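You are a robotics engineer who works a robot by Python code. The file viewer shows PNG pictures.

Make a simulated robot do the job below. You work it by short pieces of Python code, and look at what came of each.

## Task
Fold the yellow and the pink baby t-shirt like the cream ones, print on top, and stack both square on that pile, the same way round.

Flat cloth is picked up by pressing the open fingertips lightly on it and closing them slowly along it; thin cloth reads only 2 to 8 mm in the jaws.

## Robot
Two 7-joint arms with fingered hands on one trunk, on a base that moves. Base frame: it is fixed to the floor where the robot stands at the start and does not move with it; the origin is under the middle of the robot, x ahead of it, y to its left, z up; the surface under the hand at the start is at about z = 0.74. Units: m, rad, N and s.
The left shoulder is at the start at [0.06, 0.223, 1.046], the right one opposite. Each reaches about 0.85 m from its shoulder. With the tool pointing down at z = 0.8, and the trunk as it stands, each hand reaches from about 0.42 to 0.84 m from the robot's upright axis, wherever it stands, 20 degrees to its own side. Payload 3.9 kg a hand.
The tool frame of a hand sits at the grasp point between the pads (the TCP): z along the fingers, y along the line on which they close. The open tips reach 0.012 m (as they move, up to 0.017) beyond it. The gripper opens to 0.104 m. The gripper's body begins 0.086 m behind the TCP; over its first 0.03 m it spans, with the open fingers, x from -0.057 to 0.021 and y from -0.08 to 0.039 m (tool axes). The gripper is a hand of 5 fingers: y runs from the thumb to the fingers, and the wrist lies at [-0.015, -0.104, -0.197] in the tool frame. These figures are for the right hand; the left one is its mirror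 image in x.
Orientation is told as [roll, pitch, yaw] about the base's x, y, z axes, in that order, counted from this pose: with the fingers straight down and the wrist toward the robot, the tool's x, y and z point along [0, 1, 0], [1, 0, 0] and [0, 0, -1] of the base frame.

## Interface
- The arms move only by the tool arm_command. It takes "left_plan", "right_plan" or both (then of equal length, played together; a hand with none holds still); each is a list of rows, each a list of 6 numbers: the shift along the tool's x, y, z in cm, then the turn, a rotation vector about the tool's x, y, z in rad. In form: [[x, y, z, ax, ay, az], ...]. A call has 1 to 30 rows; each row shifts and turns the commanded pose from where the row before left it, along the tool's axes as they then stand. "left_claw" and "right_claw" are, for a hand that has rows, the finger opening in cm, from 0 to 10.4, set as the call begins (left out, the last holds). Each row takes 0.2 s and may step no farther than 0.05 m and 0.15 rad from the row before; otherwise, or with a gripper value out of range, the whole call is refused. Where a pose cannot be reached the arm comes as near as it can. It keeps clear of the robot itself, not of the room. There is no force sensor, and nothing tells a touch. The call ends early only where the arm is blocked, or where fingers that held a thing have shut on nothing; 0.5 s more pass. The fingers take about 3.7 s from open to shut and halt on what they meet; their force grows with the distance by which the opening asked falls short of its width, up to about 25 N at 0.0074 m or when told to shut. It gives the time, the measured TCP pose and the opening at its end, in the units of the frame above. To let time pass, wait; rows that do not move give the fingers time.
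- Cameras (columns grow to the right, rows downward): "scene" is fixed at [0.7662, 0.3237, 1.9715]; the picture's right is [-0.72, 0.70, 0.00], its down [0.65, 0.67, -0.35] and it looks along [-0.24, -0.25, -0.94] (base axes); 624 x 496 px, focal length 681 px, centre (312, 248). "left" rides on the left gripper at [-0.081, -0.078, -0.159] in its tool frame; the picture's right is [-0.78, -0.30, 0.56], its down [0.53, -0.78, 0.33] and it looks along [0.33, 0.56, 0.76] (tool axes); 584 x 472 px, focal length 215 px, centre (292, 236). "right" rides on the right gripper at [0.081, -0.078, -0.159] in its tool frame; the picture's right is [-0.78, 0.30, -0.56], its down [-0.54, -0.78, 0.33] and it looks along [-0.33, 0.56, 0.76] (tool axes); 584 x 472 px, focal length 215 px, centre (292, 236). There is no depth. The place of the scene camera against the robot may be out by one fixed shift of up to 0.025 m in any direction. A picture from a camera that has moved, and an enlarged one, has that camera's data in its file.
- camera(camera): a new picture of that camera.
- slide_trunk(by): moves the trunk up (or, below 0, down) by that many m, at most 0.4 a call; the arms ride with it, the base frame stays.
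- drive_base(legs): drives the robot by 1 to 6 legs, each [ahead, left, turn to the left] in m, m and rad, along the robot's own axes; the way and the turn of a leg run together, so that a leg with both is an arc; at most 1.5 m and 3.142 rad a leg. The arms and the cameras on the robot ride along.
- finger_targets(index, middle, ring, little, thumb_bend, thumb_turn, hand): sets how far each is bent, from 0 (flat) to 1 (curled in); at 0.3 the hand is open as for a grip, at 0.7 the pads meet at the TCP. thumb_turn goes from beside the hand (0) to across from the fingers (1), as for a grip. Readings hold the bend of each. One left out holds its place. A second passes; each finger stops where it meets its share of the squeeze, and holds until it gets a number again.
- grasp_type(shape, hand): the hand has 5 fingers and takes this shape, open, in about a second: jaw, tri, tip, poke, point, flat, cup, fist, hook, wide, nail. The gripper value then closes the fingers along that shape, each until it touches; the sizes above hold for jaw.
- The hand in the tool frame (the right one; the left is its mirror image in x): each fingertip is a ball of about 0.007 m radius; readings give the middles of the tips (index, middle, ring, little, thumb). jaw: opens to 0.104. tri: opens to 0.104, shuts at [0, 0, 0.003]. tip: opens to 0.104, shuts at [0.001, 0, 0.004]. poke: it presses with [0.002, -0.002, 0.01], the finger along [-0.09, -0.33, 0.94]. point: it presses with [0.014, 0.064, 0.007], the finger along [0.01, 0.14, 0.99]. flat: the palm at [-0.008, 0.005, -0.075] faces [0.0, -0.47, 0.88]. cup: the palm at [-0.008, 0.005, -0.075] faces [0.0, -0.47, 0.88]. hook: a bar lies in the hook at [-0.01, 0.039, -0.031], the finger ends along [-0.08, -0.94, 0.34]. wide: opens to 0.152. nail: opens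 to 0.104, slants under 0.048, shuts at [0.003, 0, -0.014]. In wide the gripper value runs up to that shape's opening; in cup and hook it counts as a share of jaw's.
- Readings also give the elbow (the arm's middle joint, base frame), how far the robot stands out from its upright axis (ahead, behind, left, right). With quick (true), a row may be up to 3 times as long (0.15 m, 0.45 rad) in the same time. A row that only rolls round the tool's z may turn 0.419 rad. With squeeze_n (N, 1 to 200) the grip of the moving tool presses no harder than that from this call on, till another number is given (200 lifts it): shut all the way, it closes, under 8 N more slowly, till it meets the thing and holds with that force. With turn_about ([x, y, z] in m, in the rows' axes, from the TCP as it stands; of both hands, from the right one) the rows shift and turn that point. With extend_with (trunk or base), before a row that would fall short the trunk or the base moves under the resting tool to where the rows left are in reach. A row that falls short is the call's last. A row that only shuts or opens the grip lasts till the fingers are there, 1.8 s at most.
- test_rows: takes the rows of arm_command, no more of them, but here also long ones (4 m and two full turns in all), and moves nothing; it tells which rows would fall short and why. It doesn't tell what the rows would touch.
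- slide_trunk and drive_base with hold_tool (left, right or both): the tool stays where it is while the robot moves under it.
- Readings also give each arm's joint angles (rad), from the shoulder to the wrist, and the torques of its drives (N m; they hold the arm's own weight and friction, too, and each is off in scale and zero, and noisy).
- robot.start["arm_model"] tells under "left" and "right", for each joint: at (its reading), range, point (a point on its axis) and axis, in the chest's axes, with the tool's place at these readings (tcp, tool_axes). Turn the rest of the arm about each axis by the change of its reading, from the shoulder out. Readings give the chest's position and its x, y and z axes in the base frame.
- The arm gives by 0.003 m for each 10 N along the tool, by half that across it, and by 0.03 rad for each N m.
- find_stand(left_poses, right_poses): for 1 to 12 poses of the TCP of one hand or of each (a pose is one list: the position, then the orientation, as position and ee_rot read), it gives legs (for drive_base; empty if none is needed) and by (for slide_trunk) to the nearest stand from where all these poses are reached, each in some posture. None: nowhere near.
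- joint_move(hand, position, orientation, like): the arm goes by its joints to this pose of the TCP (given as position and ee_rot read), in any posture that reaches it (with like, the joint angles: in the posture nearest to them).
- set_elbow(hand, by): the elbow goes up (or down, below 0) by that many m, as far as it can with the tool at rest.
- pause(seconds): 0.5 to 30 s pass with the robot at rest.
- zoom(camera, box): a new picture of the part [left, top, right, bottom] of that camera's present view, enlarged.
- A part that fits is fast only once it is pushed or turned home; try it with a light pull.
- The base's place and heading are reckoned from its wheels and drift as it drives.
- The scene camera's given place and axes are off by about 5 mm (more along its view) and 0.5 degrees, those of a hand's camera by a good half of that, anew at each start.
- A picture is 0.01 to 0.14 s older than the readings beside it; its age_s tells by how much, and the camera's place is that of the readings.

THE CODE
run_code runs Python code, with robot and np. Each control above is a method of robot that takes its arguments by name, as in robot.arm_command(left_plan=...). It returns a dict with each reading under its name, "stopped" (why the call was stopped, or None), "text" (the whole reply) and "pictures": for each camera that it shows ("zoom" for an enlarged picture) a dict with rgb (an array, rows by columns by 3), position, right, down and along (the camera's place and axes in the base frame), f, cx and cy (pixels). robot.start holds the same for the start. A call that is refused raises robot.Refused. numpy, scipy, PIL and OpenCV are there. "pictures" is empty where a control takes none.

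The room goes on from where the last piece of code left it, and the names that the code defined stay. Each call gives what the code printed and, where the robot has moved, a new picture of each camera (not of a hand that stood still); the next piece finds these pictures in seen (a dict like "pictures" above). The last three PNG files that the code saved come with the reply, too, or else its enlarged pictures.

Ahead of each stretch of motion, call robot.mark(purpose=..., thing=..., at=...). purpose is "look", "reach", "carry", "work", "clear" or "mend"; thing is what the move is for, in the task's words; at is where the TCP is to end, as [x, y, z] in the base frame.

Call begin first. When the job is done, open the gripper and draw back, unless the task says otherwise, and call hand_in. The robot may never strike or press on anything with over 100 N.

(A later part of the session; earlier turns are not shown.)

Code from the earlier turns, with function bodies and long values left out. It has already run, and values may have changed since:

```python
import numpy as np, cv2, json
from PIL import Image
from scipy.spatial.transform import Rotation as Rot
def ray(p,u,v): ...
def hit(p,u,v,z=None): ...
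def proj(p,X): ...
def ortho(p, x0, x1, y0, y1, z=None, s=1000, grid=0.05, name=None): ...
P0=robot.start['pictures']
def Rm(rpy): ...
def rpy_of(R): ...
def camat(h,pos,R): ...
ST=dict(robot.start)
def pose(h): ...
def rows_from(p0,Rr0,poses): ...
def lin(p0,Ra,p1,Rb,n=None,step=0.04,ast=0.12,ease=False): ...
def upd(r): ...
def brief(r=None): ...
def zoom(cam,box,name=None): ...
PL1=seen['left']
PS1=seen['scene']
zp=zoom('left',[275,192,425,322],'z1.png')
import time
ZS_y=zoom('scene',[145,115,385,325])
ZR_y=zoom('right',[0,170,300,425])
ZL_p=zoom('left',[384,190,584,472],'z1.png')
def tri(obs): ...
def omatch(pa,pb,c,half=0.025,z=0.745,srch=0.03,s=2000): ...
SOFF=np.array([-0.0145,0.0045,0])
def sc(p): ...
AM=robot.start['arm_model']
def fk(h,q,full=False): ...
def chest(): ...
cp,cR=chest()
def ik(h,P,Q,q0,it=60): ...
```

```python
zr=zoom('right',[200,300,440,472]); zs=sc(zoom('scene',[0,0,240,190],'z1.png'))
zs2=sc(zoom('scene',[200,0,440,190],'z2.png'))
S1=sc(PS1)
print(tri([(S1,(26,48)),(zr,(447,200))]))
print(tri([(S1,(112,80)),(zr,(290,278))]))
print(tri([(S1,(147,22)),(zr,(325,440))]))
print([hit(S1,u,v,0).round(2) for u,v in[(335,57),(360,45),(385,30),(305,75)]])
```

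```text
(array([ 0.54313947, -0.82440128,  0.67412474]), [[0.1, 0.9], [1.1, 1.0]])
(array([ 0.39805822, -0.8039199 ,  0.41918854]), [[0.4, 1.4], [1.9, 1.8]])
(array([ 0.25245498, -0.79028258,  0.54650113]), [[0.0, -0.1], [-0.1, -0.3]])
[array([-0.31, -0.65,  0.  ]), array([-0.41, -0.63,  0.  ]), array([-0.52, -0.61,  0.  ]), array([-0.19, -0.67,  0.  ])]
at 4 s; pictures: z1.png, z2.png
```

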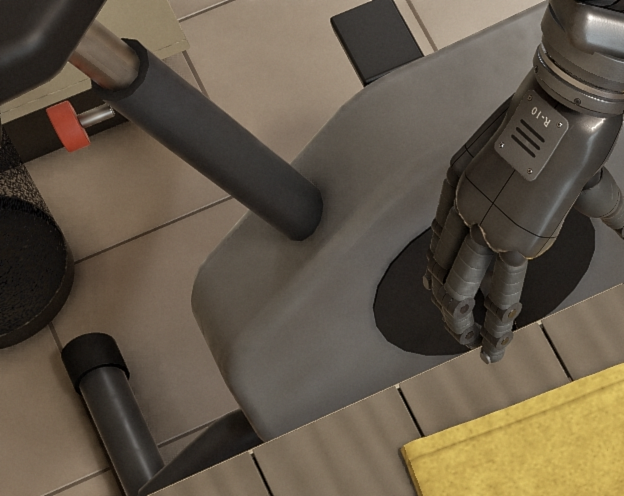

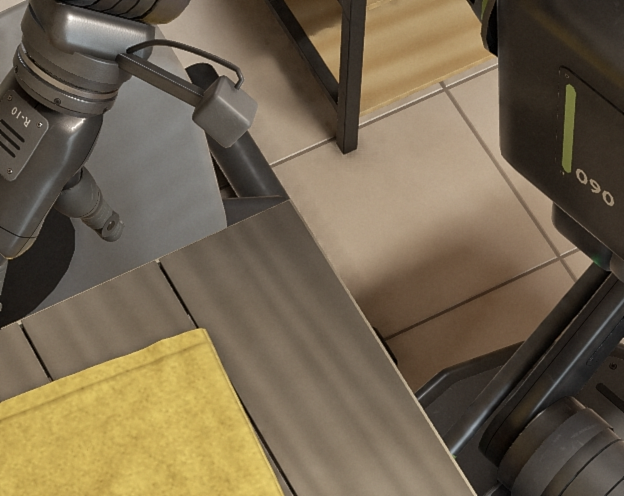

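```python
robot.mark(purpose='reach',thing='yellow t-shirt',at=[0.676,-0.114,0.76])
r=upd(robot.drive_base(legs=[[0.018,0.091,-0.268]])); print(r['text'])
```

```text
t: 5.8
left_position: [0.7556, 0.5241, 1.005]
left_ee_rot: [0.002, -0.002, 0.628]
left_grip_width: 0.1037
left_shape: jaw
left_bend: [0.3, 0.3, 0.3, 0.3, 0.3, 0.97]
left_fingertips: [[-0.0057, 0.0587, 0.0029], [0.011, 0.0593, 0.0039], [0.0272, 0.0598, 0.0001], [0.0431, 0.0568, -0.0195], [0.0005, -0.0589, 0.0024]]
left_joint angles: [1.696, 1.072, -0.866, 1.054, 0.759, -1.609, 0.642]
left_joint torques: [14.36, 2.24, 5.8, 3.36, -0.33, 0.88, -0.1]
left_elbow: [0.389, 0.509, 1.05]
right_position: [0.4121, -0.2355, 1.0303]
right_ee_rot: [0.0, 0.002, -0.274]
right_grip_width: 0.1037
right_shape: jaw
right_bend: [0.3, 0.3, 0.3, 0.3, 0.3, 0.97]
right_fingertips: [[0.007, 0.0588, 0.0027], [-0.0106, 0.0594, 0.004], [-0.0275, 0.0592, 0.0003], [-0.0429, 0.0568, -0.0187], [-0.0003, -0.0589, 0.0011]]
right_joint angles: [2.053, 0.939, -1.223, 2.159, -1.712, 1.742, -1.976]
right_joint torques: [10.34, -0.87, 4.94, -1.79, -0.57, -0.37, 0.02]
right_elbow: [0.148, -0.441, 1.115]
trunk travel left (down, up): [-0.17, 0.221]
robot x, y, heading: [0.0269, 0.0865, -0.277]
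stands out: [0.63, 0.42, 0.7, 0.56]
chest position: [0.0603, 0.0664, 1.0529]
chest axes: [[0.9462, -0.2644, -0.1864], [0.271, 0.9625, 0.0108], [0.1765, -0.0607, 0.9824]]
at 6 s; pictures: scene, right, left
```

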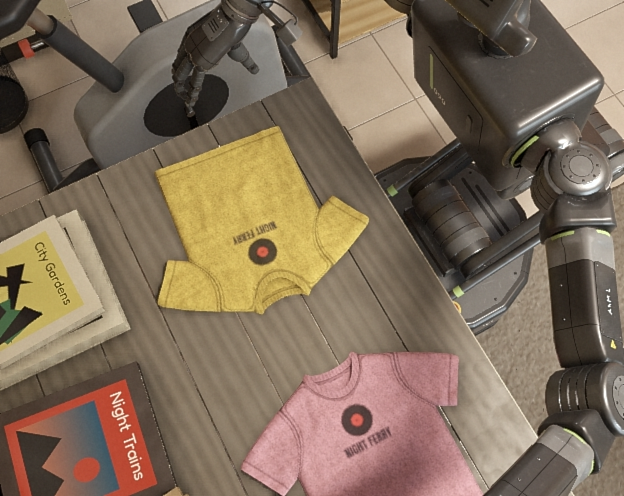

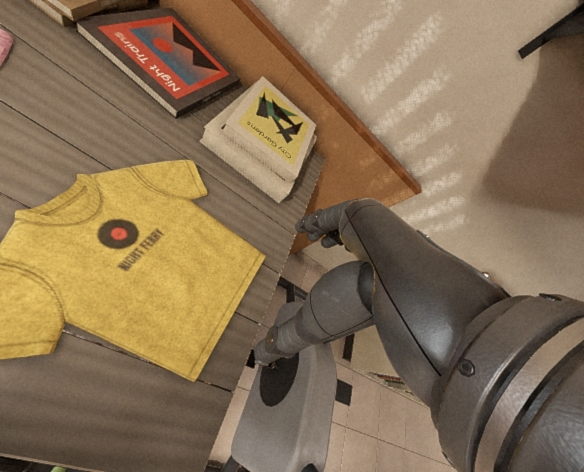

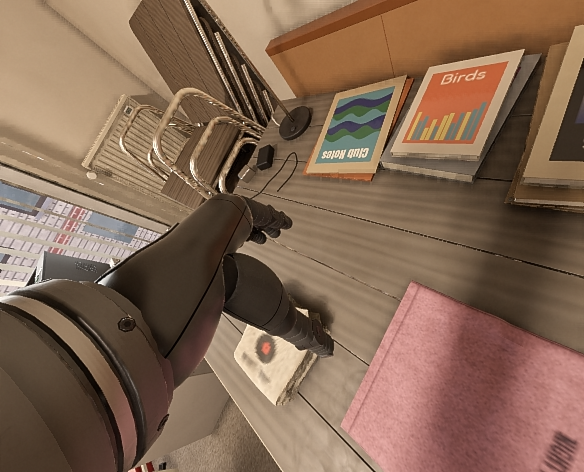

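```python
ZR2=zoom('right',[0,150,280,390]); PL2=seen['left']; ZL2=zoom('left',[220,290,350,415])
for c in [(0.5,-0.06),(0.705,-0.12),(0.645,-0.168),(0.54,-0.33),(0.30,-0.24),(0.36,-0.05),(0.5,0.055)]:
    ua,ub,m,d=omatch(ZR_y,ZR2,c); print(c,round(m,2),d,tri([(ZR_y,ua),(ZR2,ub)])[0].round(4))
ua,ub,m,d=omatch(zp,ZL2,(0.623,0.72),z=0.775); print(m,d,tri([(zp,ua),(ZL2,ub)]))
ua,ub,m,d=omatch(ZL_p,PL2,(0.545,0.555)); print(m,d,tri([(ZL_p,ua),(PL2,ub)]))
ua,ub,m,d=omatch(ZL_p,PL2,(0.80,0.48)); print(m,d,tri([(ZL_p,ua),(PL2,ub)]))
ortho(ZR2,0.44,0.76,-0.38,0.04,z=0.745,s=2400,grid=0.02,name='o1.png')
from scipy.interpolate import CubicSpline, PchipInterpolator
def path(way,n=None,step=0.04,ast=0.12,ease=0.5):
    # way: list of (pos, rpy); smooth curve through them; returns function-sampled poses
    P=np.array([w[0] for w in way],float);A=np.array([w[1] for w in way],float)
    d=np.maximum(np.linalg.norm(np.diff(P,axis=0),axis=1)/step,np.linalg.norm(np.diff(A,axis=0),axis=1)/ast)+1e-6
    s=np.r_[0,np.cumsum(d)]
    if n is None: n=int(np.ceil(s[-1]*(1+0.5*ease)))
    t=np.arange(1,n+1)/n; t=(1-ease)*t+ease*(3*t*t-2*t**3)
    fp=PchipInterpolator(s/s[-1],P);fa=PchipInterpolator(s/s[-1],A)
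    return [(fp(x),Rm(fa(x))) for x in t]
def cur(h): return (np.array(ST[h+'_position'],float),np.array(ST[h+'_ee_rot'],float))
def mk(L=None,R=None,n=None,**kw):
    ways={h:[cur(h)]+list(w) for h,w in(('left',L),('right',R)) if w is not None}
    if n is None: n=max(len(path(w,**kw)) for w in ways.values())
    return {h+'_plan':rows_from(*pose(h),path(w,n=n,**kw)) for h,w in ways.items()}
def chk(pl):
    for k,v in pl.items():
        v=np.array(v);print(k,len(v),'max step',np.linalg.norm(v[:,:3],axis=1).max().round(2),np.linalg.norm(v[:,3:],axis=1).max().round(3))
    t=robot.test_rows(**pl)['text'];print(t)
pl=mk(L=[([0.70,0.05,0.90],[0,0,-0.45]),([0.676,-0.114,0.79],[0,0,-0.7])],R=[([0.52,-0.30,0.79],[0,0,-0.36])])
chk(pl)
```

```text
(0.5, -0.06) 0.99 [-0.001 -0.003] [ 0.5168 -0.0527  0.6868]
(0.705, -0.12) 0.99 [-0.001 -0.005] [ 0.7836 -0.1209  0.6406]
(0.645, -0.168) 0.99 [-0.0015 -0.0045] [ 0.7086 -0.1798  0.6416]
(0.54, -0.33) 0.99 [-0.003  -0.0035] [ 0.5822 -0.3836  0.6313]
(0.3, -0.24) 0.89 [-0.003  -0.0015] [ 0.2869 -0.2595  0.6702]
(0.36, -0.05) 0.96 [-0.001 -0.002] [ 0.3587 -0.0434  0.702 ]
(0.5, 0.055) 0.64 [ 0.     -0.0035] [0.5103 0.0674 0.7104]
0.9849727153778076 [-0.002 -0.001] (array([0.62229401, 0.71732373, 0.77837999]), [[0.9, 1.3], [-1.2, -1.1]])
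0.6758396625518799 [ 0.0075 -0.006 ] (array([0.54184605, 0.55736579, 0.72065346]), [[0.3, 0.4], [-0.2, -0.3]])
0.9501701593399048 [ 0.003  -0.0065] (array([0.80633365, 0.47739498, 0.72971973]), [[2.0, 1.5], [-1.0, -0.7]])
left_plan 22 max step 3.84 0.084
right_plan 22 max step 1.54 0.005
every row is in reach
left fingertips at the last pose, as now bent (base frame): [[0.716, -0.154, 0.785], [0.728, -0.142, 0.784], [0.74, -0.13, 0.788], [0.747, -0.116, 0.807], [0.631, -0.074, 0.786]]
right fingertips at the last pose, as now bent (base frame): [[0.575, -0.314, 0.787], [0.57, -0.331, 0.786], [0.564, -0.346, 0.79], [0.557, -0.36, 0.809], [0.464, -0.279, 0.788]]
at 6 s; pictures: scene, o1.png
```

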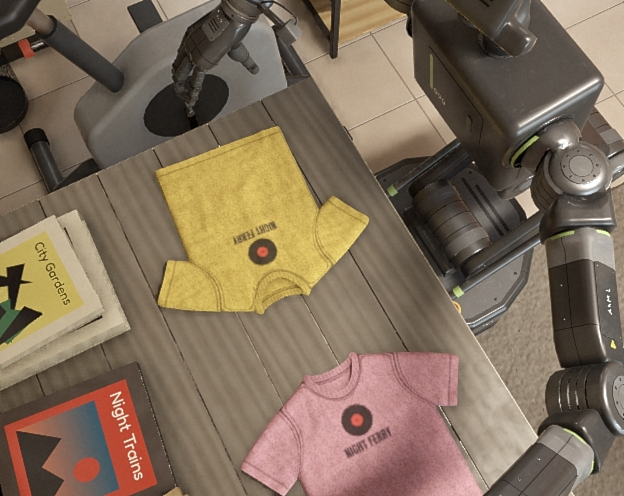

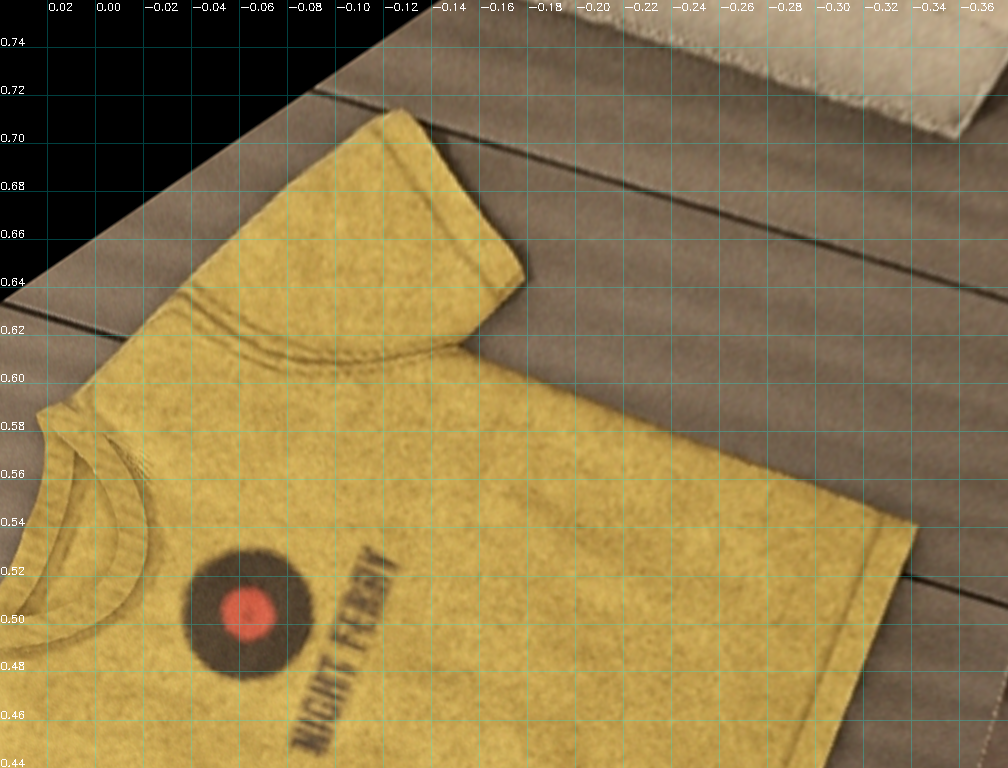

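```python
def go(pl,lc=None,rc=None,show=True,**kw):
    a=dict(pl)
    if lc is not None:a['left_claw']=lc
    if rc is not None:a['right_claw']=rc
    r=upd(robot.arm_command(**a,**kw))
    if show: brief(r)
    return r
def tips():
    for h in('left','right'):
        p,R=pose(h);T=np.array(ST[h+'_fingertips']);print(h,'tips tool',T.tolist());print('   base',(p+T@R.T).round(4).tolist(),'bend',ST[h+'_bend'],'tq',ST[h+'_joint torques'])
pl=mk(L=[([0.70,0.05,0.89],[0,0,-0.45]),([0.676,-0.118,0.78],[0,0,-0.72])],R=[([0.522,-0.308,0.78],[0,0,-0.36])])
robot.mark(purpose='reach',thing='yellow t-shirt',at=[0.676,-0.118,0.78])
t0=time.time()
r=go(pl,3.8,3.8);tips();print(time.time()-t0)
```

```text
t 11.2 stop None
left [0.6757, -0.1177, 0.7799] [0.003, 0.003, -0.719] w 0.037 elb [0.456, 0.241, 0.939]
right [0.5217, -0.3075, 0.7802] [-0.003, -0.002, -0.361] w 0.039 elb [0.161, -0.442, 1.006]
left tips tool [[-0.006, 0.026, 0.0037], [0.0112, 0.0255, 0.0036], [0.0271, 0.0263, 0.0], [0.0428, 0.0291, -0.0121], [-0.0007, -0.0273, 0.003]]
   base [[0.6913, -0.1393, 0.7761], [0.7023, -0.1261, 0.7763], [0.7133, -0.1146, 0.7799], [0.7258, -0.1047, 0.792], [0.6547, -0.1002, 0.777]] bend [0.56, 0.55, 0.55, 0.55, 0.56, 1.0] tq [20.06, 1.13, 7.28, 3.8, -0.2, 0.9, -0.07]
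right tips tool [[0.0064, 0.026, 0.0039], [-0.0109, 0.0259, 0.004], [-0.0271, 0.0269, -0.0002], [-0.0425, 0.0272, -0.0115], [0.0007, -0.0269, 0.0029]]
   base [[0.5483, -0.3107, 0.7763], [0.5421, -0.3269, 0.7763], [0.5373, -0.3424, 0.7805], [0.5321, -0.3568, 0.7919], [0.4968, -0.2974, 0.7772]] bend [0.56, 0.56, 0.55, 0.56, 0.54, 1.0] tq [13.43, 1.67, 6.32, 1.26, -0.61, -0.27, 0.06]
4.652414798736572
at 11 s; pictures: scene, right, left
```

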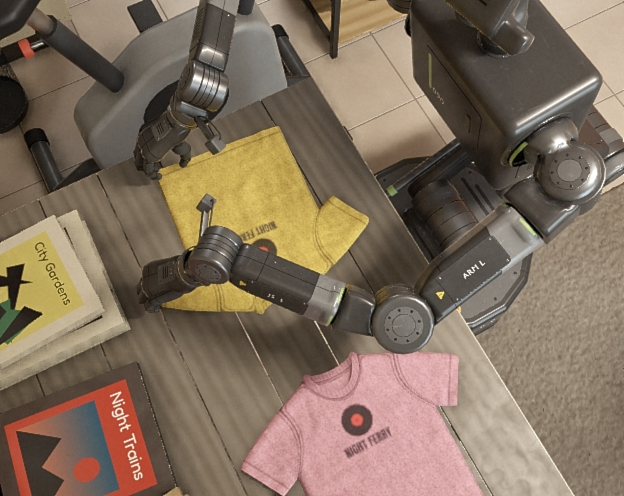

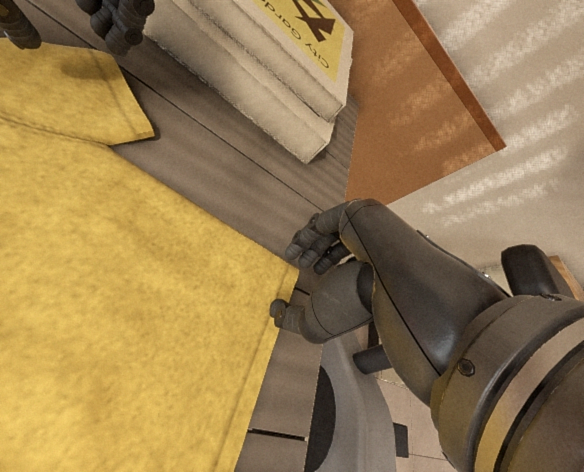

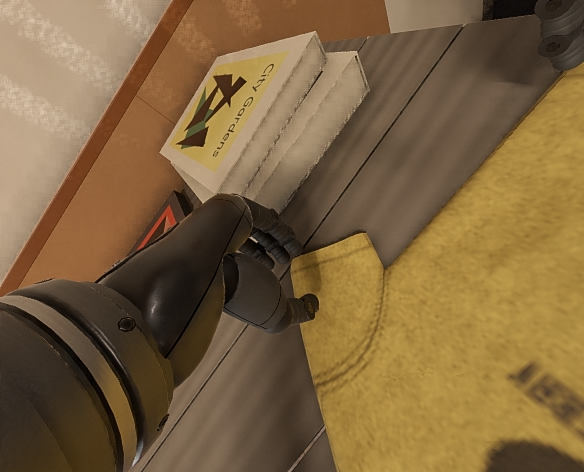

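```python
A=zoom('left',[270,170,470,340],'z1.png'); B=zoom('right',[40,20,240,190],'z2.png'); B2=zoom('right',[200,190,380,350]); A2=zoom('left',[420,0,584,140])
for c in [(0.645,-0.172),(0.615,-0.155),(0.66,-0.16),(0.61,-0.11),(0.63,-0.16),(0.59,-0.2)]:
    ua,ub,m,d=omatch(A,B,c,half=0.015,srch=0.015,s=3000); print(c,round(m,2),d.round(4),tri([(A,ua),(B,ub)]))
a=ortho(A,0.58,0.74,-0.21,-0.03,z=0.745,s=3000,grid=0.02)
b=ortho(B,0.58,0.74,-0.21,-0.03,z=0.745,s=3000,grid=0.02)
c=ortho(B2,0.44,0.60,-0.39,-0.21,z=0.745,s=3000,grid=0.02)
Image.fromarray(np.hstack([a,b,c])).save('o1.png')
```

```text
(0.645, -0.172) 0.91 [0.     0.0023] (array([ 0.64310628, -0.17070127,  0.74805479]), [[1.1, 2.1], [2.5, -0.9]])
(0.615, -0.155) 0.89 [-0.0003  0.002 ] (array([ 0.61386504, -0.15409276,  0.74707916]), [[1.3, 2.6], [3.2, -0.9]])
(0.66, -0.16) 0.99 [0.0027 0.004 ] (array([ 0.65560967, -0.15829081,  0.75295692]), [[0.7, 1.5], [1.8, -0.6]])
(0.61, -0.11) 0.85 [ 0.004  -0.0143] (array([ 0.61614733, -0.11497078,  0.73600067]), [[-6.1, -24.1], [-34.9, 1.2]])
(0.63, -0.16) 0.91 [-0.0007  0.0023] (array([ 0.62846978, -0.15885713,  0.7472492 ]), [[1.5, 3.0], [3.6, -1.1]])
(0.59, -0.2) 0.3 [0.0147 0.015 ] (array([ 0.5854521 , -0.18835255,  0.77515169]), [[1.5, 2.6], [2.7, -1.1]])
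Traceback (most recent call last):
  File "code13", line 8, in <module>
    Image.fromarray(np.hstack([a,b,c])).save('o1.png')
                    ~~~~~~~~~^^^^^^^^^
ValueError: all the input array dimensions except for the concatenation axis must match exactly, but along dimension 0, the array at index 0 has size 480 and the array at index 2 has size 479
at 11 s; pictures: z1.png, z2.png
```

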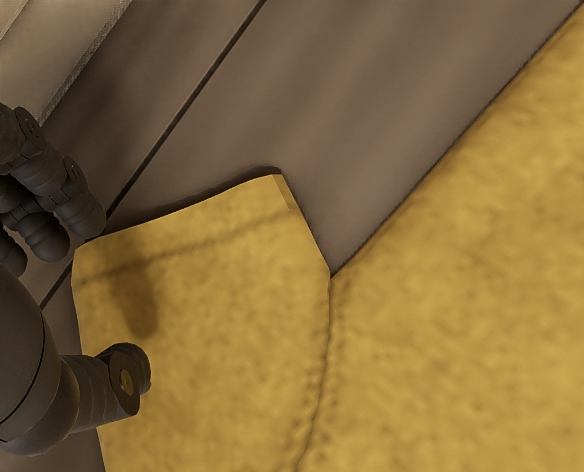

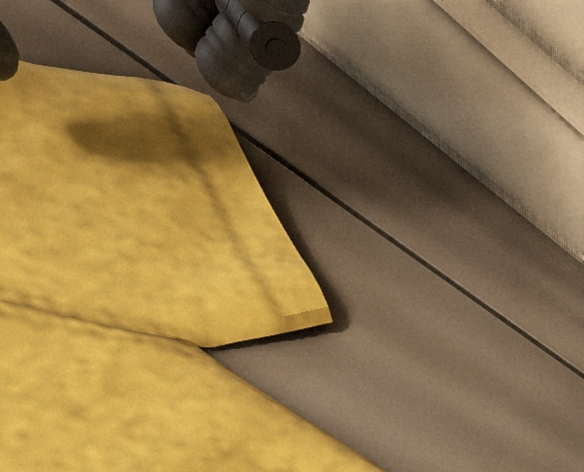

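```python
def omark(p,c,half=0.08,z=0.747,s=3000,pts=(),grid=0.02):
    x0,x1,y0,y1=c[0]-half,c[0]+half+1e-9,c[1]-half,c[1]+half+1e-9
    im=ortho(p,x0,x1,y0,y1,z=z,s=s,grid=grid)
    for q in pts: cv2.circle(im,(int((y1-q[1])*s),int((x1-q[0])*s)),int(0.007*s),(255,0,0),1)
    return im
def tipw(h,pos=None,R=None):
    p,Rr=pose(h)
    if pos is not None:p=np.array(pos)
    if R is not None:Rr=R
    return p+np.array(ST[h+'_fingertips'])@Rr.T
def hs(ims,name): 
    H=min(i.shape[0] for i in ims);Image.fromarray(np.hstack([i[:H] for i in ims])).save(name)
A3=zoom('left',[250,200,420,400])
hs([omark(A3,(0.67,-0.12),pts=tipw('left')),omark(B,(0.67,-0.12),pts=tipw('left')),omark(B2,(0.52,-0.30),pts=tipw('right'))],'o1.png')
# plank line height: compare lines seen by both cameras
hs([omark(A,(0.67,-0.20),z=0.74),omark(zoom('right',[80,20,330,220]),(0.67,-0.20),z=0.74)],'o2.png')
```

```text
at 11 s; pictures: o1.png, o2.png
```

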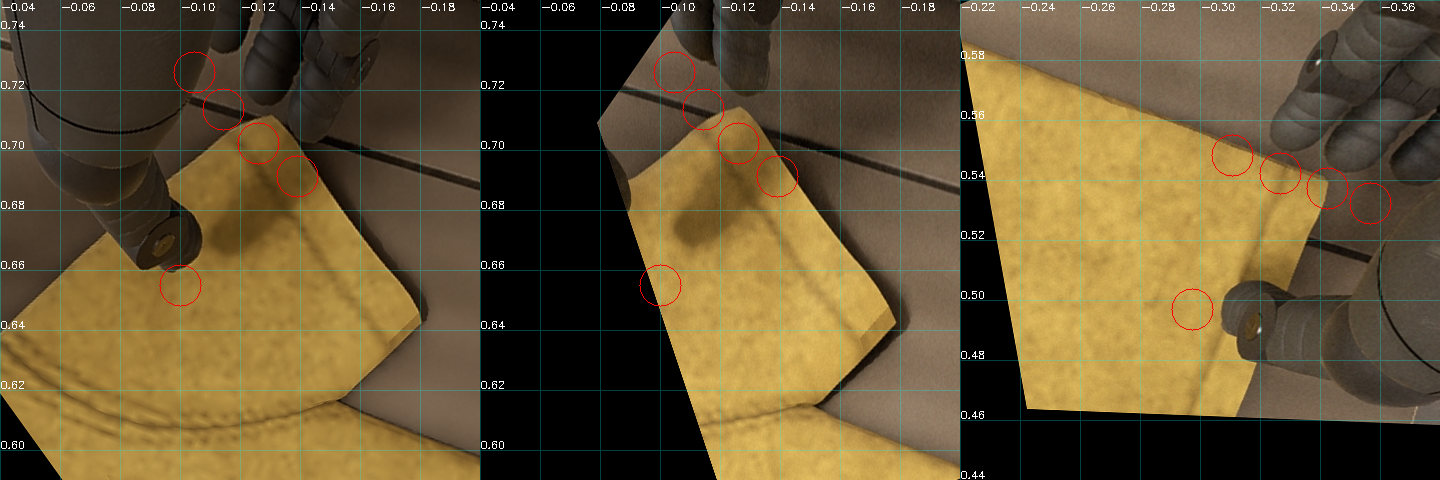

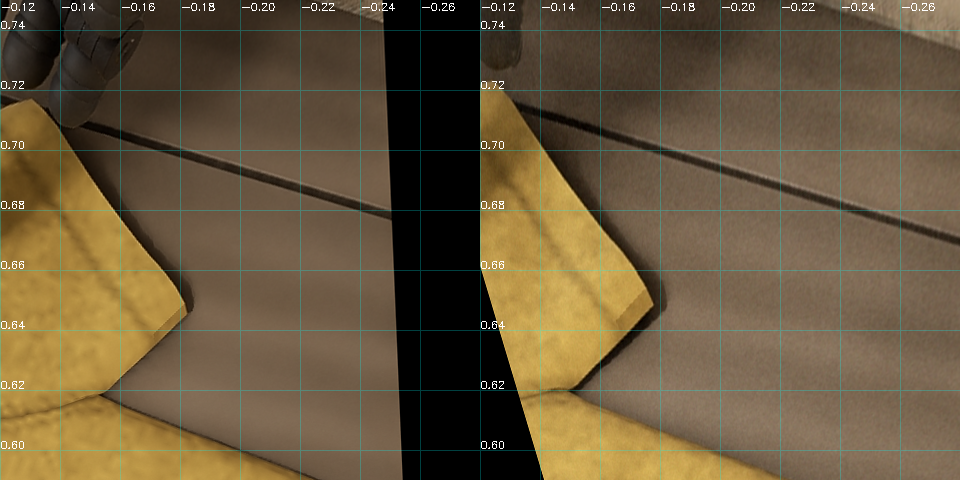

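```python
CMD={}
def go_to(L=None,R=None,lc=None,rc=None,n=None,base='cmd',show=True,step=0.04,ast=0.12,ease=0.5,**kw):
    # L,R: lists of (pos,rpy) waypoints; starts from the last commanded pose
    ways={}
    for h,w in(('left',L),('right',R)):
        if w is None: continue
        s=CMD[h] if (base=='cmd' and h in CMD) else cur(h)
        ways[h]=[s]+[(np.array(a,float),np.array(b,float)) for a,b in w]
    if n is None: n=max(len(path(w,step=step,ast=ast,ease=ease)) for w in ways.values())
    pl={h+'_plan':rows_from(w[0][0],Rm(w[0][1]),path(w,n=n,step=step,ast=ast,ease=ease)) for h,w in ways.items()}
    if kw.pop('test',False): return chk(pl)
    r=go(pl,lc,rc,show=show,**kw)
    for h,w in ways.items(): CMD[h]=w[-1]
    return r
def wrench(h):
    cp,cR=chest();q=ST[h+'_joint angles'];p,R,pts,axs=fk(h,q,True)
    Jz=(np.cross(axs,p-pts)@cR.T)[:,2]
    return Jz,np.array(ST[h+'_joint torques'])
CMD['left']=(np.array([0.676,-0.118,0.78]),np.array([0,0,-0.72]));CMD['right']=(np.array([0.522,-0.308,0.78]),np.array([0,0,-0.36]))
robot.mark(purpose='reach',thing='yellow t-shirt',at=[0.671,-0.119,0.753])
LOG=[]
def down(z,n):
    r=go_to(L=[([0.671,-0.119,z],[0,0,-0.72])],R=[([0.519,-0.304,z],[0,0,-0.36])],n=n);tips()
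    LOG.append((z,dict(ST)))
down(0.759,4)
down(0.7555,1)
print([wrench(h)[0].round(2) for h in('left','right')])
```

```text
t 12.5 stop None
left [0.6709, -0.1193, 0.7592] [0.003, 0.004, -0.717] w 0.037 elb [0.452, 0.241, 0.928]
right [0.5183, -0.3037, 0.7589] [-0.003, -0.002, -0.361] w 0.039 elb [0.161, -0.44, 0.997]
left tips tool [[-0.006, 0.026, 0.0037], [0.0112, 0.0255, 0.0036], [0.0271, 0.0263, 0.0], [0.0428, 0.0291, -0.0121], [-0.0007, -0.0273, 0.003]]
   base [[0.6866, -0.1409, 0.7554], [0.6975, -0.1276, 0.7555], [0.7085, -0.1162, 0.7592], [0.721, -0.1062, 0.7713], [0.6499, -0.1019, 0.7563]] bend [0.56, 0.55, 0.55, 0.55, 0.56, 1.0] tq [20.07, 0.41, 6.88, 3.63, -0.14, 0.89, -0.08]
right tips tool [[0.0064, 0.026, 0.0039], [-0.0109, 0.0259, 0.004], [-0.0271, 0.0269, -0.0002], [-0.0425, 0.0272, -0.0115], [0.0007, -0.0269, 0.0029]]
   base [[0.5449, -0.3069, 0.755], [0.5387, -0.3231, 0.755], [0.5339, -0.3386, 0.7592], [0.5287, -0.353, 0.7706], [0.4934, -0.2936, 0.7559]] bend [0.56, 0.56, 0.55, 0.56, 0.54, 1.0] tq [12.82, 2.62, 6.04, 1.46, -0.62, -0.41, 0.05]
t 13.3 stop None
left [0.6706, -0.1186, 0.7553] [0.003, 0.003, -0.719] w 0.037 elb [0.451, 0.242, 0.926]
right [0.5185, -0.3034, 0.7561] [-0.003, -0.002, -0.361] w 0.039 elb [0.161, -0.44, 0.996]
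left tips tool [[-0.006, 0.026, 0.0037], [0.0112, 0.0255, 0.0036], [0.0271, 0.0263, 0.0], [0.0428, 0.0291, -0.0121], [-0.0007, -0.0273, 0.003]]
   base [[0.6862, -0.1402, 0.7515], [0.6972, -0.127, 0.7517], [0.7082, -0.1155, 0.7553], [0.7207, -0.1056, 0.7674], [0.6496, -0.1011, 0.7524]] bend [0.56, 0.55, 0.55, 0.55, 0.56, 1.0] tq [19.67, 0.13, 6.53, 3.19, -0.16, 0.92, -0.08]
right tips tool [[0.0064, 0.026, 0.0039], [-0.0109, 0.0259, 0.004], [-0.0271, 0.0269, -0.0002], [-0.0425, 0.0272, -0.0115], [0.0007, -0.0269, 0.0029]]
   base [[0.5451, -0.3066, 0.7522], [0.5389, -0.3228, 0.7522], [0.5341, -0.3383, 0.7564], [0.5289, -0.3527, 0.7678], [0.4936, -0.2933, 0.7531]] bend [0.56, 0.56, 0.55, 0.56, 0.54, 1.0] tq [13.47, 1.9, 6.48, 1.57, -0.55, -0.32, -0.01]
[array([ 0.6 , -0.09,  0.32,  0.2 , -0.03,  0.1 ,  0.01]), array([ 0.5 , -0.  ,  0.39,  0.06, -0.08, -0.05,  0.01])]
at 13 s; pictures: scene, right, left
```

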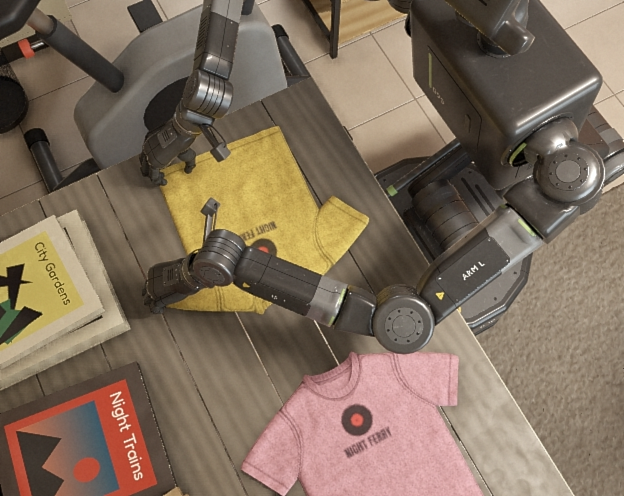

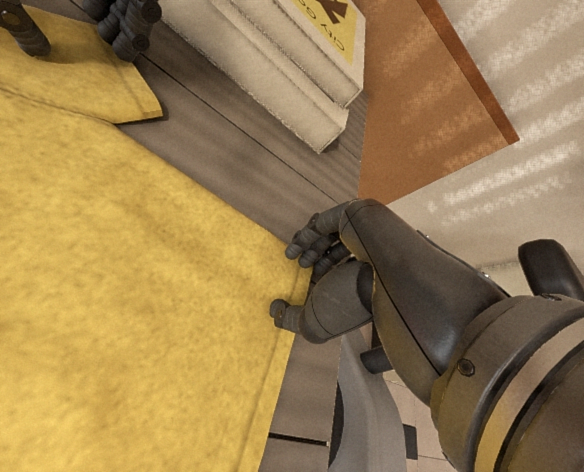

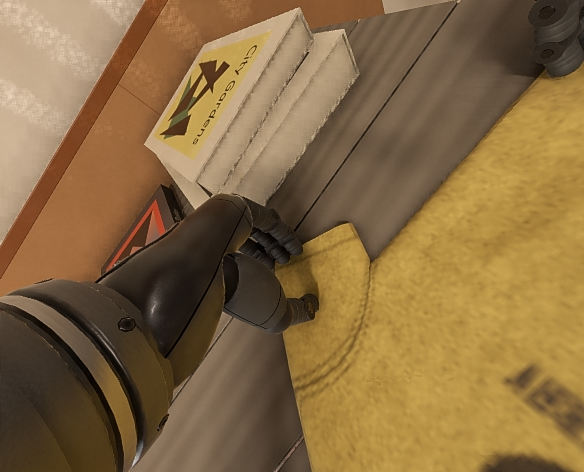

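```python
down(0.7525,1)
def look(name='v.png'):
    a=zoom('left',[240,205,390,345]);b=zoom('right',[215,205,365,345]);hs([a['rgb'],b['rgb']],name);return a,b
look(); zoom('right',[0,0,170,130],'z1.png');
```

```text
t 14.0 stop None
left [0.6708, -0.1192, 0.7539] [0.003, 0.0, -0.719] w 0.0372 elb [0.451, 0.241, 0.925]
right [0.5183, -0.3035, 0.7532] [-0.003, -0.002, -0.361] w 0.039 elb [0.161, -0.44, 0.994]
left tips tool [[-0.006, 0.026, 0.0037], [0.0112, 0.0255, 0.0036], [0.0271, 0.0263, 0.0], [0.0428, 0.0291, -0.0121], [-0.0007, -0.0273, 0.003]]
   base [[0.6864, -0.1408, 0.7502], [0.6974, -0.1276, 0.7503], [0.7084, -0.1161, 0.754], [0.7209, -0.1062, 0.7661], [0.6498, -0.1017, 0.7509]] bend [0.56, 0.55, 0.55, 0.55, 0.56, 1.0] tq [18.1, 0.08, 5.85, 3.04, 0.01, 0.54, -0.12]
right tips tool [[0.0064, 0.026, 0.0039], [-0.0109, 0.0259, 0.004], [-0.0271, 0.0269, -0.0002], [-0.0425, 0.0272, -0.0115], [0.0007, -0.0269, 0.0029]]
   base [[0.5449, -0.3067, 0.7493], [0.5387, -0.3229, 0.7493], [0.5339, -0.3384, 0.7535], [0.5287, -0.3528, 0.7649], [0.4934, -0.2934, 0.7502]] bend [0.56, 0.56, 0.55, 0.56, 0.54, 1.0] tq [12.71, 1.86, 5.72, 1.34, -0.39, -0.26, -0.01]
at 14 s; pictures: scene, v.png, z1.png
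```

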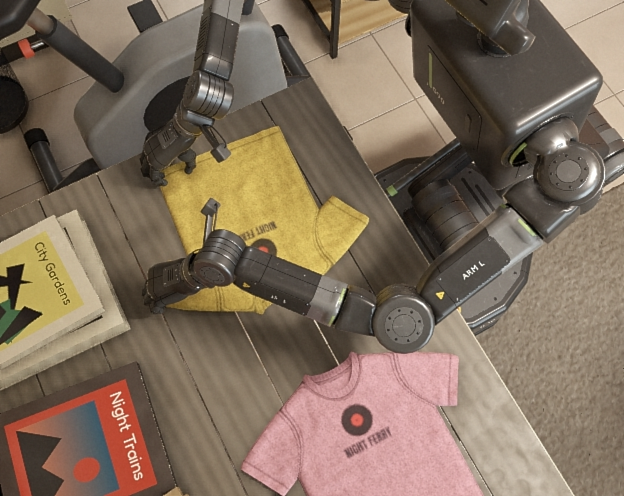

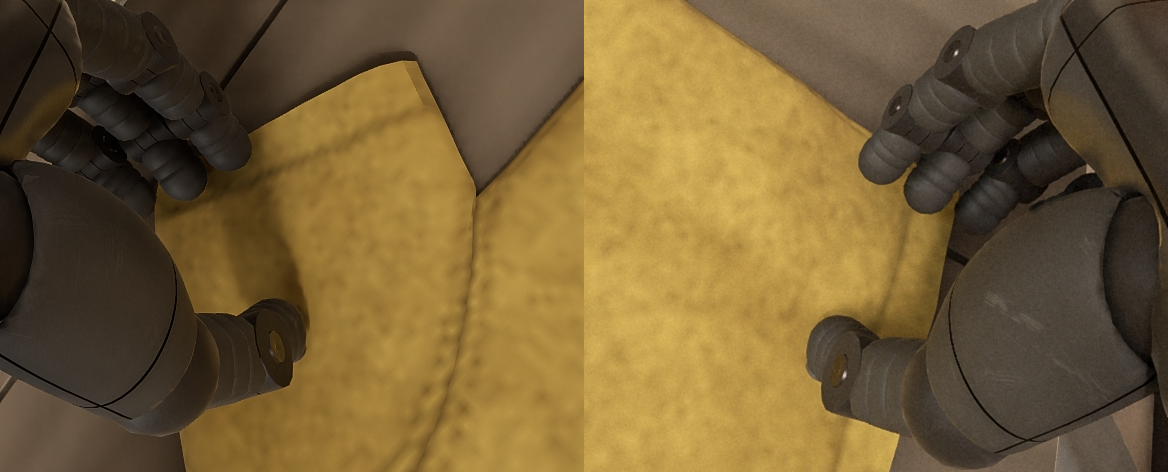

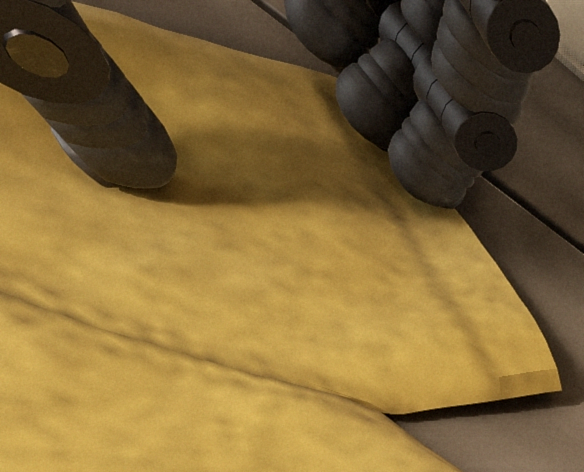

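```python
go_to(L=[([0.671,-0.119,0.752],[0,0,-0.72])],R=[([0.519,-0.304,0.7505],[0,0,-0.36])],n=1);tips()
Z6=[0.]*6
robot.mark(purpose='reach',thing='yellow t-shirt',at=[0.671,-0.119,0.752])
r=go(dict(left_plan=[Z6],right_plan=[Z6]),0,0);tips()
look(); zoom('right',[0,0,170,130],'z1.png');
```

```text
t 14.7 stop None
left [0.6708, -0.1194, 0.754] [0.003, 0.0, -0.719] w 0.0369 elb [0.451, 0.241, 0.925]
right [0.5186, -0.3033, 0.7534] [-0.003, 0.0, -0.361] w 0.0367 elb [0.162, -0.439, 0.994]
left tips tool [[-0.0063, 0.0259, 0.0032], [0.012, 0.026, 0.0029], [0.0271, 0.0263, 0.0], [0.0428, 0.0291, -0.0121], [-0.0007, -0.0273, 0.003]]
   base [[0.6861, -0.1412, 0.7508], [0.6983, -0.1275, 0.7511], [0.7084, -0.1163, 0.7541], [0.7209, -0.1064, 0.7662], [0.6498, -0.1019, 0.751]] bend [0.56, 0.56, 0.55, 0.55, 0.56, 1.0] tq [17.23, 0.3, 4.92, 2.66, 0.08, 0.58, -0.18]
right tips tool [[0.0064, 0.026, 0.0039], [-0.0109, 0.0259, 0.004], [-0.0271, 0.0269, -0.0002], [-0.0425, 0.0272, -0.0115], [0.0007, -0.0269, 0.0029]]
   base [[0.5452, -0.3065, 0.7495], [0.539, -0.3227, 0.7494], [0.5342, -0.3382, 0.7537], [0.529, -0.3526, 0.765], [0.4937, -0.2932, 0.7505]] bend [0.56, 0.56, 0.55, 0.56, 0.57, 1.0] tq [11.6, 1.62, 4.47, 1.05, -0.17, -0.23, -0.06]
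t 17.3 stop None
left [0.6705, -0.1195, 0.7539] [0.002, 0.002, -0.719] w 0.0 elb [0.451, 0.2399, 0.925]
right [0.5189, -0.3027, 0.7535] [-0.003, -0.004, -0.36] w 0.0 elb [0.162, -0.439, 0.994]
left tips tool [[-0.0068, 0.0046, 0.0046], [0.0099, 0.0011, 0.0032], [0.0269, 0.0004, 0.0013], [0.0421, 0.0022, -0.0118], [-0.0016, -0.01, 0.0031]]
   base [[0.6695, -0.1276, 0.7493], [0.6778, -0.1128, 0.7507], [0.6885, -0.0995, 0.7527], [0.6999, -0.0893, 0.7658], [0.6619, -0.1141, 0.7508]] bend [0.69, 0.72, 0.72, 0.72, 0.69, 1.0] tq [17.5, 1.13, 5.68, 3.11, -0.12, 0.71, -0.05]
right tips tool [[0.0066, 0.0054, 0.0052], [-0.0115, 0.0019, 0.0045], [-0.0272, -0.0007, 0.0007], [-0.0429, 0.0019, -0.0119], [-0.0001, -0.0066, 0.0022]]
   base [[0.5263, -0.2984, 0.7483], [0.5166, -0.3142, 0.749], [0.5087, -0.3279, 0.7529], [0.5055, -0.3435, 0.7655], [0.5127, -0.3005, 0.7513]] bend [0.69, 0.71, 0.72, 0.72, 0.7, 1.0] tq [10.64, 3.02, 4.13, 0.61, -0.36, 0.1, -0.03]
at 17 s; pictures: scene, right, left, v.png, z1.png
```

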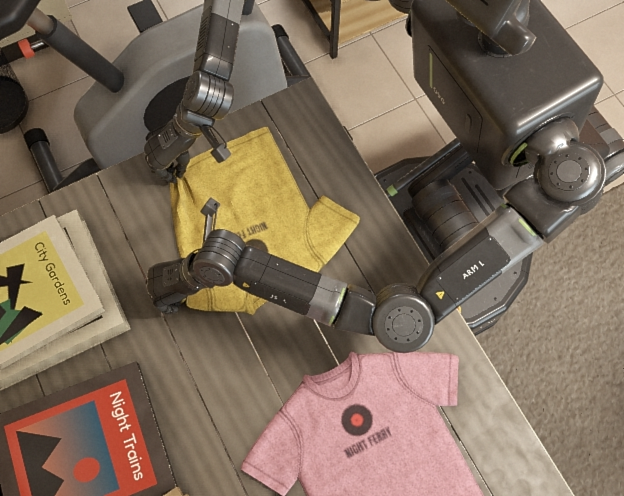

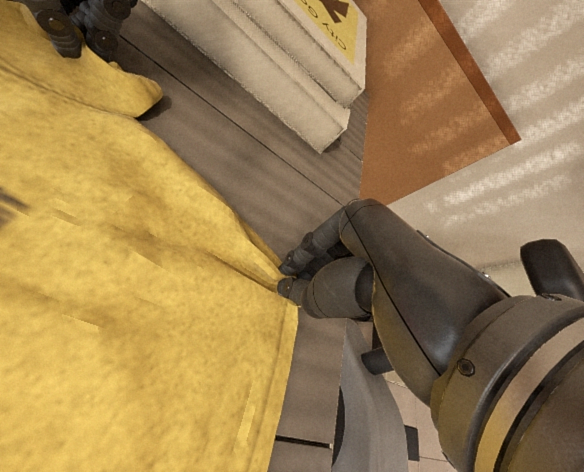

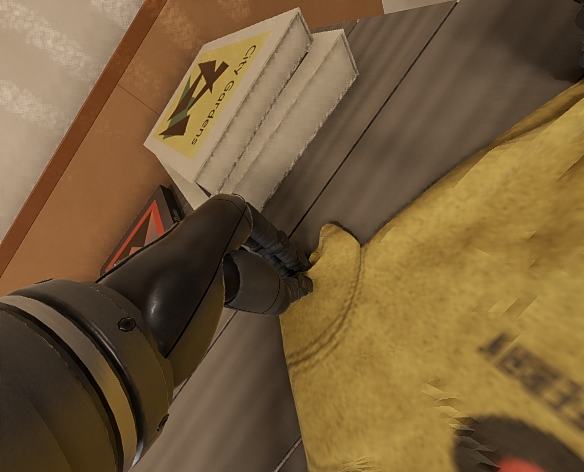

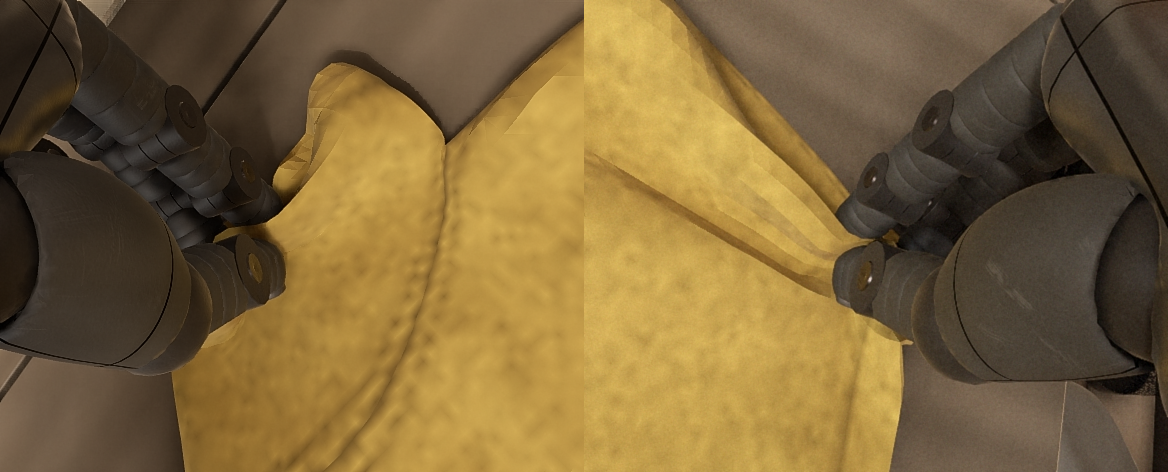

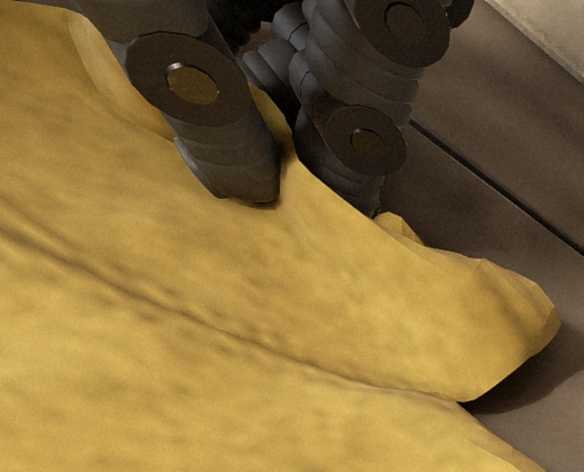

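```python
TH=-0.272
EX=np.array([np.cos(TH),np.sin(TH),0]);EY=np.array([-np.sin(TH),np.cos(TH),0]);EZ=np.array([0,0,1.])
def T(X,Y,z): return X*EX+Y*EY+z*EZ
def Ti(p): return np.array([np.dot(p[:2],EX[:2]),np.dot(p[:2],EY[:2]),p[2] if len(p)>2 else 0])
def O(yaw=0,pitch=0,roll=0):
    return (Rot.from_euler('z',TH)*Rot.from_euler('x',roll)*Rot.from_euler('y',pitch)*Rot.from_euler('z',yaw)).as_euler('xyz')
def W(X,Y,z,yaw=0,pitch=0,roll=0): return (T(X,Y,z),O(yaw,pitch,roll))
print(Ti(CMD['left'][0]),Ti(CMD['right'][0]))
L1=[W(0.675,0.066,0.78,-0.45),W(0.67,0.075,0.89,-0.42,-0.1)]
R1=[W(0.585,-0.152,0.772,-0.09),W(0.625,-0.145,0.835,-0.05,-0.08)]
go_to(L=L1+[W(0.705,0.11,1.155,-0.4,-0.5)],R=R1+[W(0.705,-0.113,1.08,0,-0.4)],test=True)
robot.mark(purpose='work',thing='yellow t-shirt',at=list(L1[-1][0]))
go_to(L=L1,R=R1,step=0.025);tips();look();
```

```text
[0.67830138 0.06564479 0.752     ] [ 0.58159139 -0.15338986  0.7505    ]
left_plan 13 max step 3.9 0.056
right_plan 13 max step 3.4 0.044
every row is in reach
left fingertips at the last pose, as now bent (base frame): [[0.709, -0.09, 1.149], [0.716, -0.074, 1.153], [0.724, -0.06, 1.157], [0.728, -0.047, 1.172], [0.702, -0.076, 1.146]]
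right fingertips at the last pose, as now bent (base frame): [[0.655, -0.292, 1.078], [0.647, -0.309, 1.078], [0.64, -0.323, 1.08], [0.633, -0.337, 1.093], [0.642, -0.295, 1.075]]
t 20.0 stop None
left [0.6646, -0.1058, 0.888] [0.04, -0.091, -0.695] w 0.0 elb [0.469, 0.262, 0.977]
right [0.5619, -0.307, 0.8354] [0.0, -0.079, -0.326] w 0.0 elb [0.181, -0.434, 1.022]
left tips tool [[-0.0063, 0.0045, 0.0052], [0.01, 0.0022, 0.0031], [0.0269, 0.0004, 0.0013], [0.0421, 0.0022, -0.0118], [-0.0016, -0.01, 0.0031]]
   base [[0.6645, -0.1137, 0.883], [0.6729, -0.0996, 0.8855], [0.6822, -0.0854, 0.8878], [0.692, -0.0745, 0.9016], [0.6562, -0.1007, 0.8839]] bend [0.69, 0.72, 0.72, 0.72, 0.69, 1.0] tq [19.37, 1.39, 7.56, 3.28, -0.4, 0.86, 0.0]
right tips tool [[0.0075, 0.0061, 0.0057], [-0.0113, 0.0008, 0.0033], [-0.0272, -0.0007, 0.0007], [-0.0429, 0.0019, -0.0119], [0.0007, -0.0063, 0.004]]
   base [[0.5705, -0.302, 0.8302], [0.5593, -0.318, 0.8322], [0.5526, -0.3326, 0.8346], [0.5491, -0.3479, 0.8474], [0.5565, -0.3044, 0.8309]] bend [0.68, 0.71, 0.72, 0.72, 0.7, 1.0] tq [14.34, 1.85, 6.43, 0.73, -0.53, -0.39, 0.01]
at 20 s; pictures: scene, right, left, v.png
```

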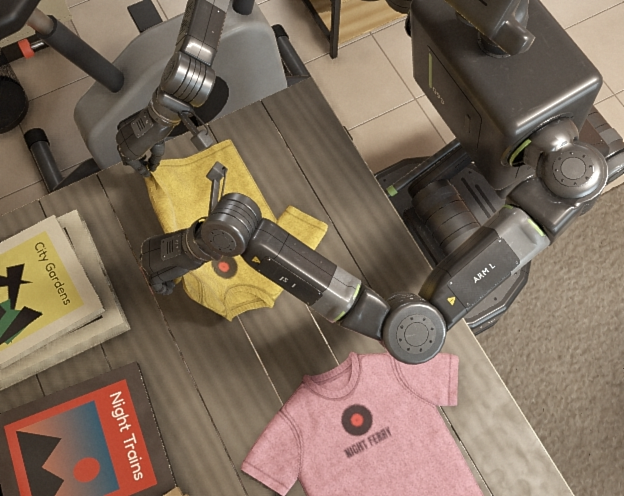

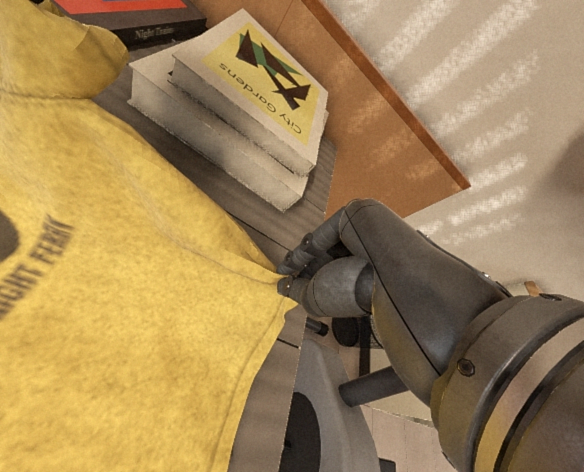

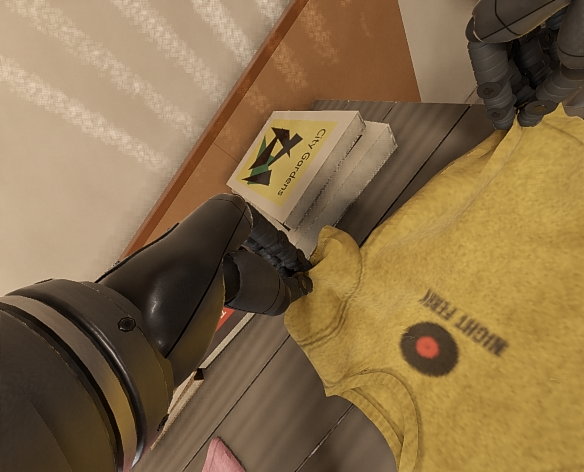

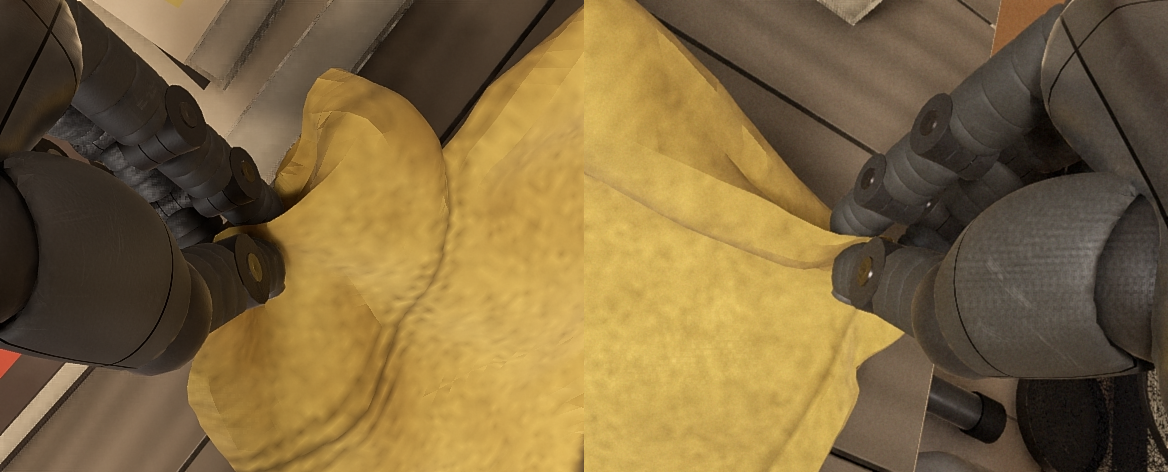

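```python
L1=[W(0.705,0.11,1.15,-0.35,-0.5)];R1=[W(0.705,-0.115,1.075,0,-0.4)]
robot.mark(purpose='work',thing='yellow t-shirt',at=list(L1[-1][0]))
go_to(L=L1,R=R1,step=0.028,ease=0.8);
```

```text
t 23.5 stop None
left [0.7079, -0.0814, 1.148] [0.19, -0.47, -0.67] w 0.0 elb [0.472, 0.265, 1.096]
right [0.647, -0.299, 1.0757] [-0.002, -0.403, -0.276] w 0.0 elb [0.228, -0.397, 1.107]
at 24 s; pictures: scene, right, left
```

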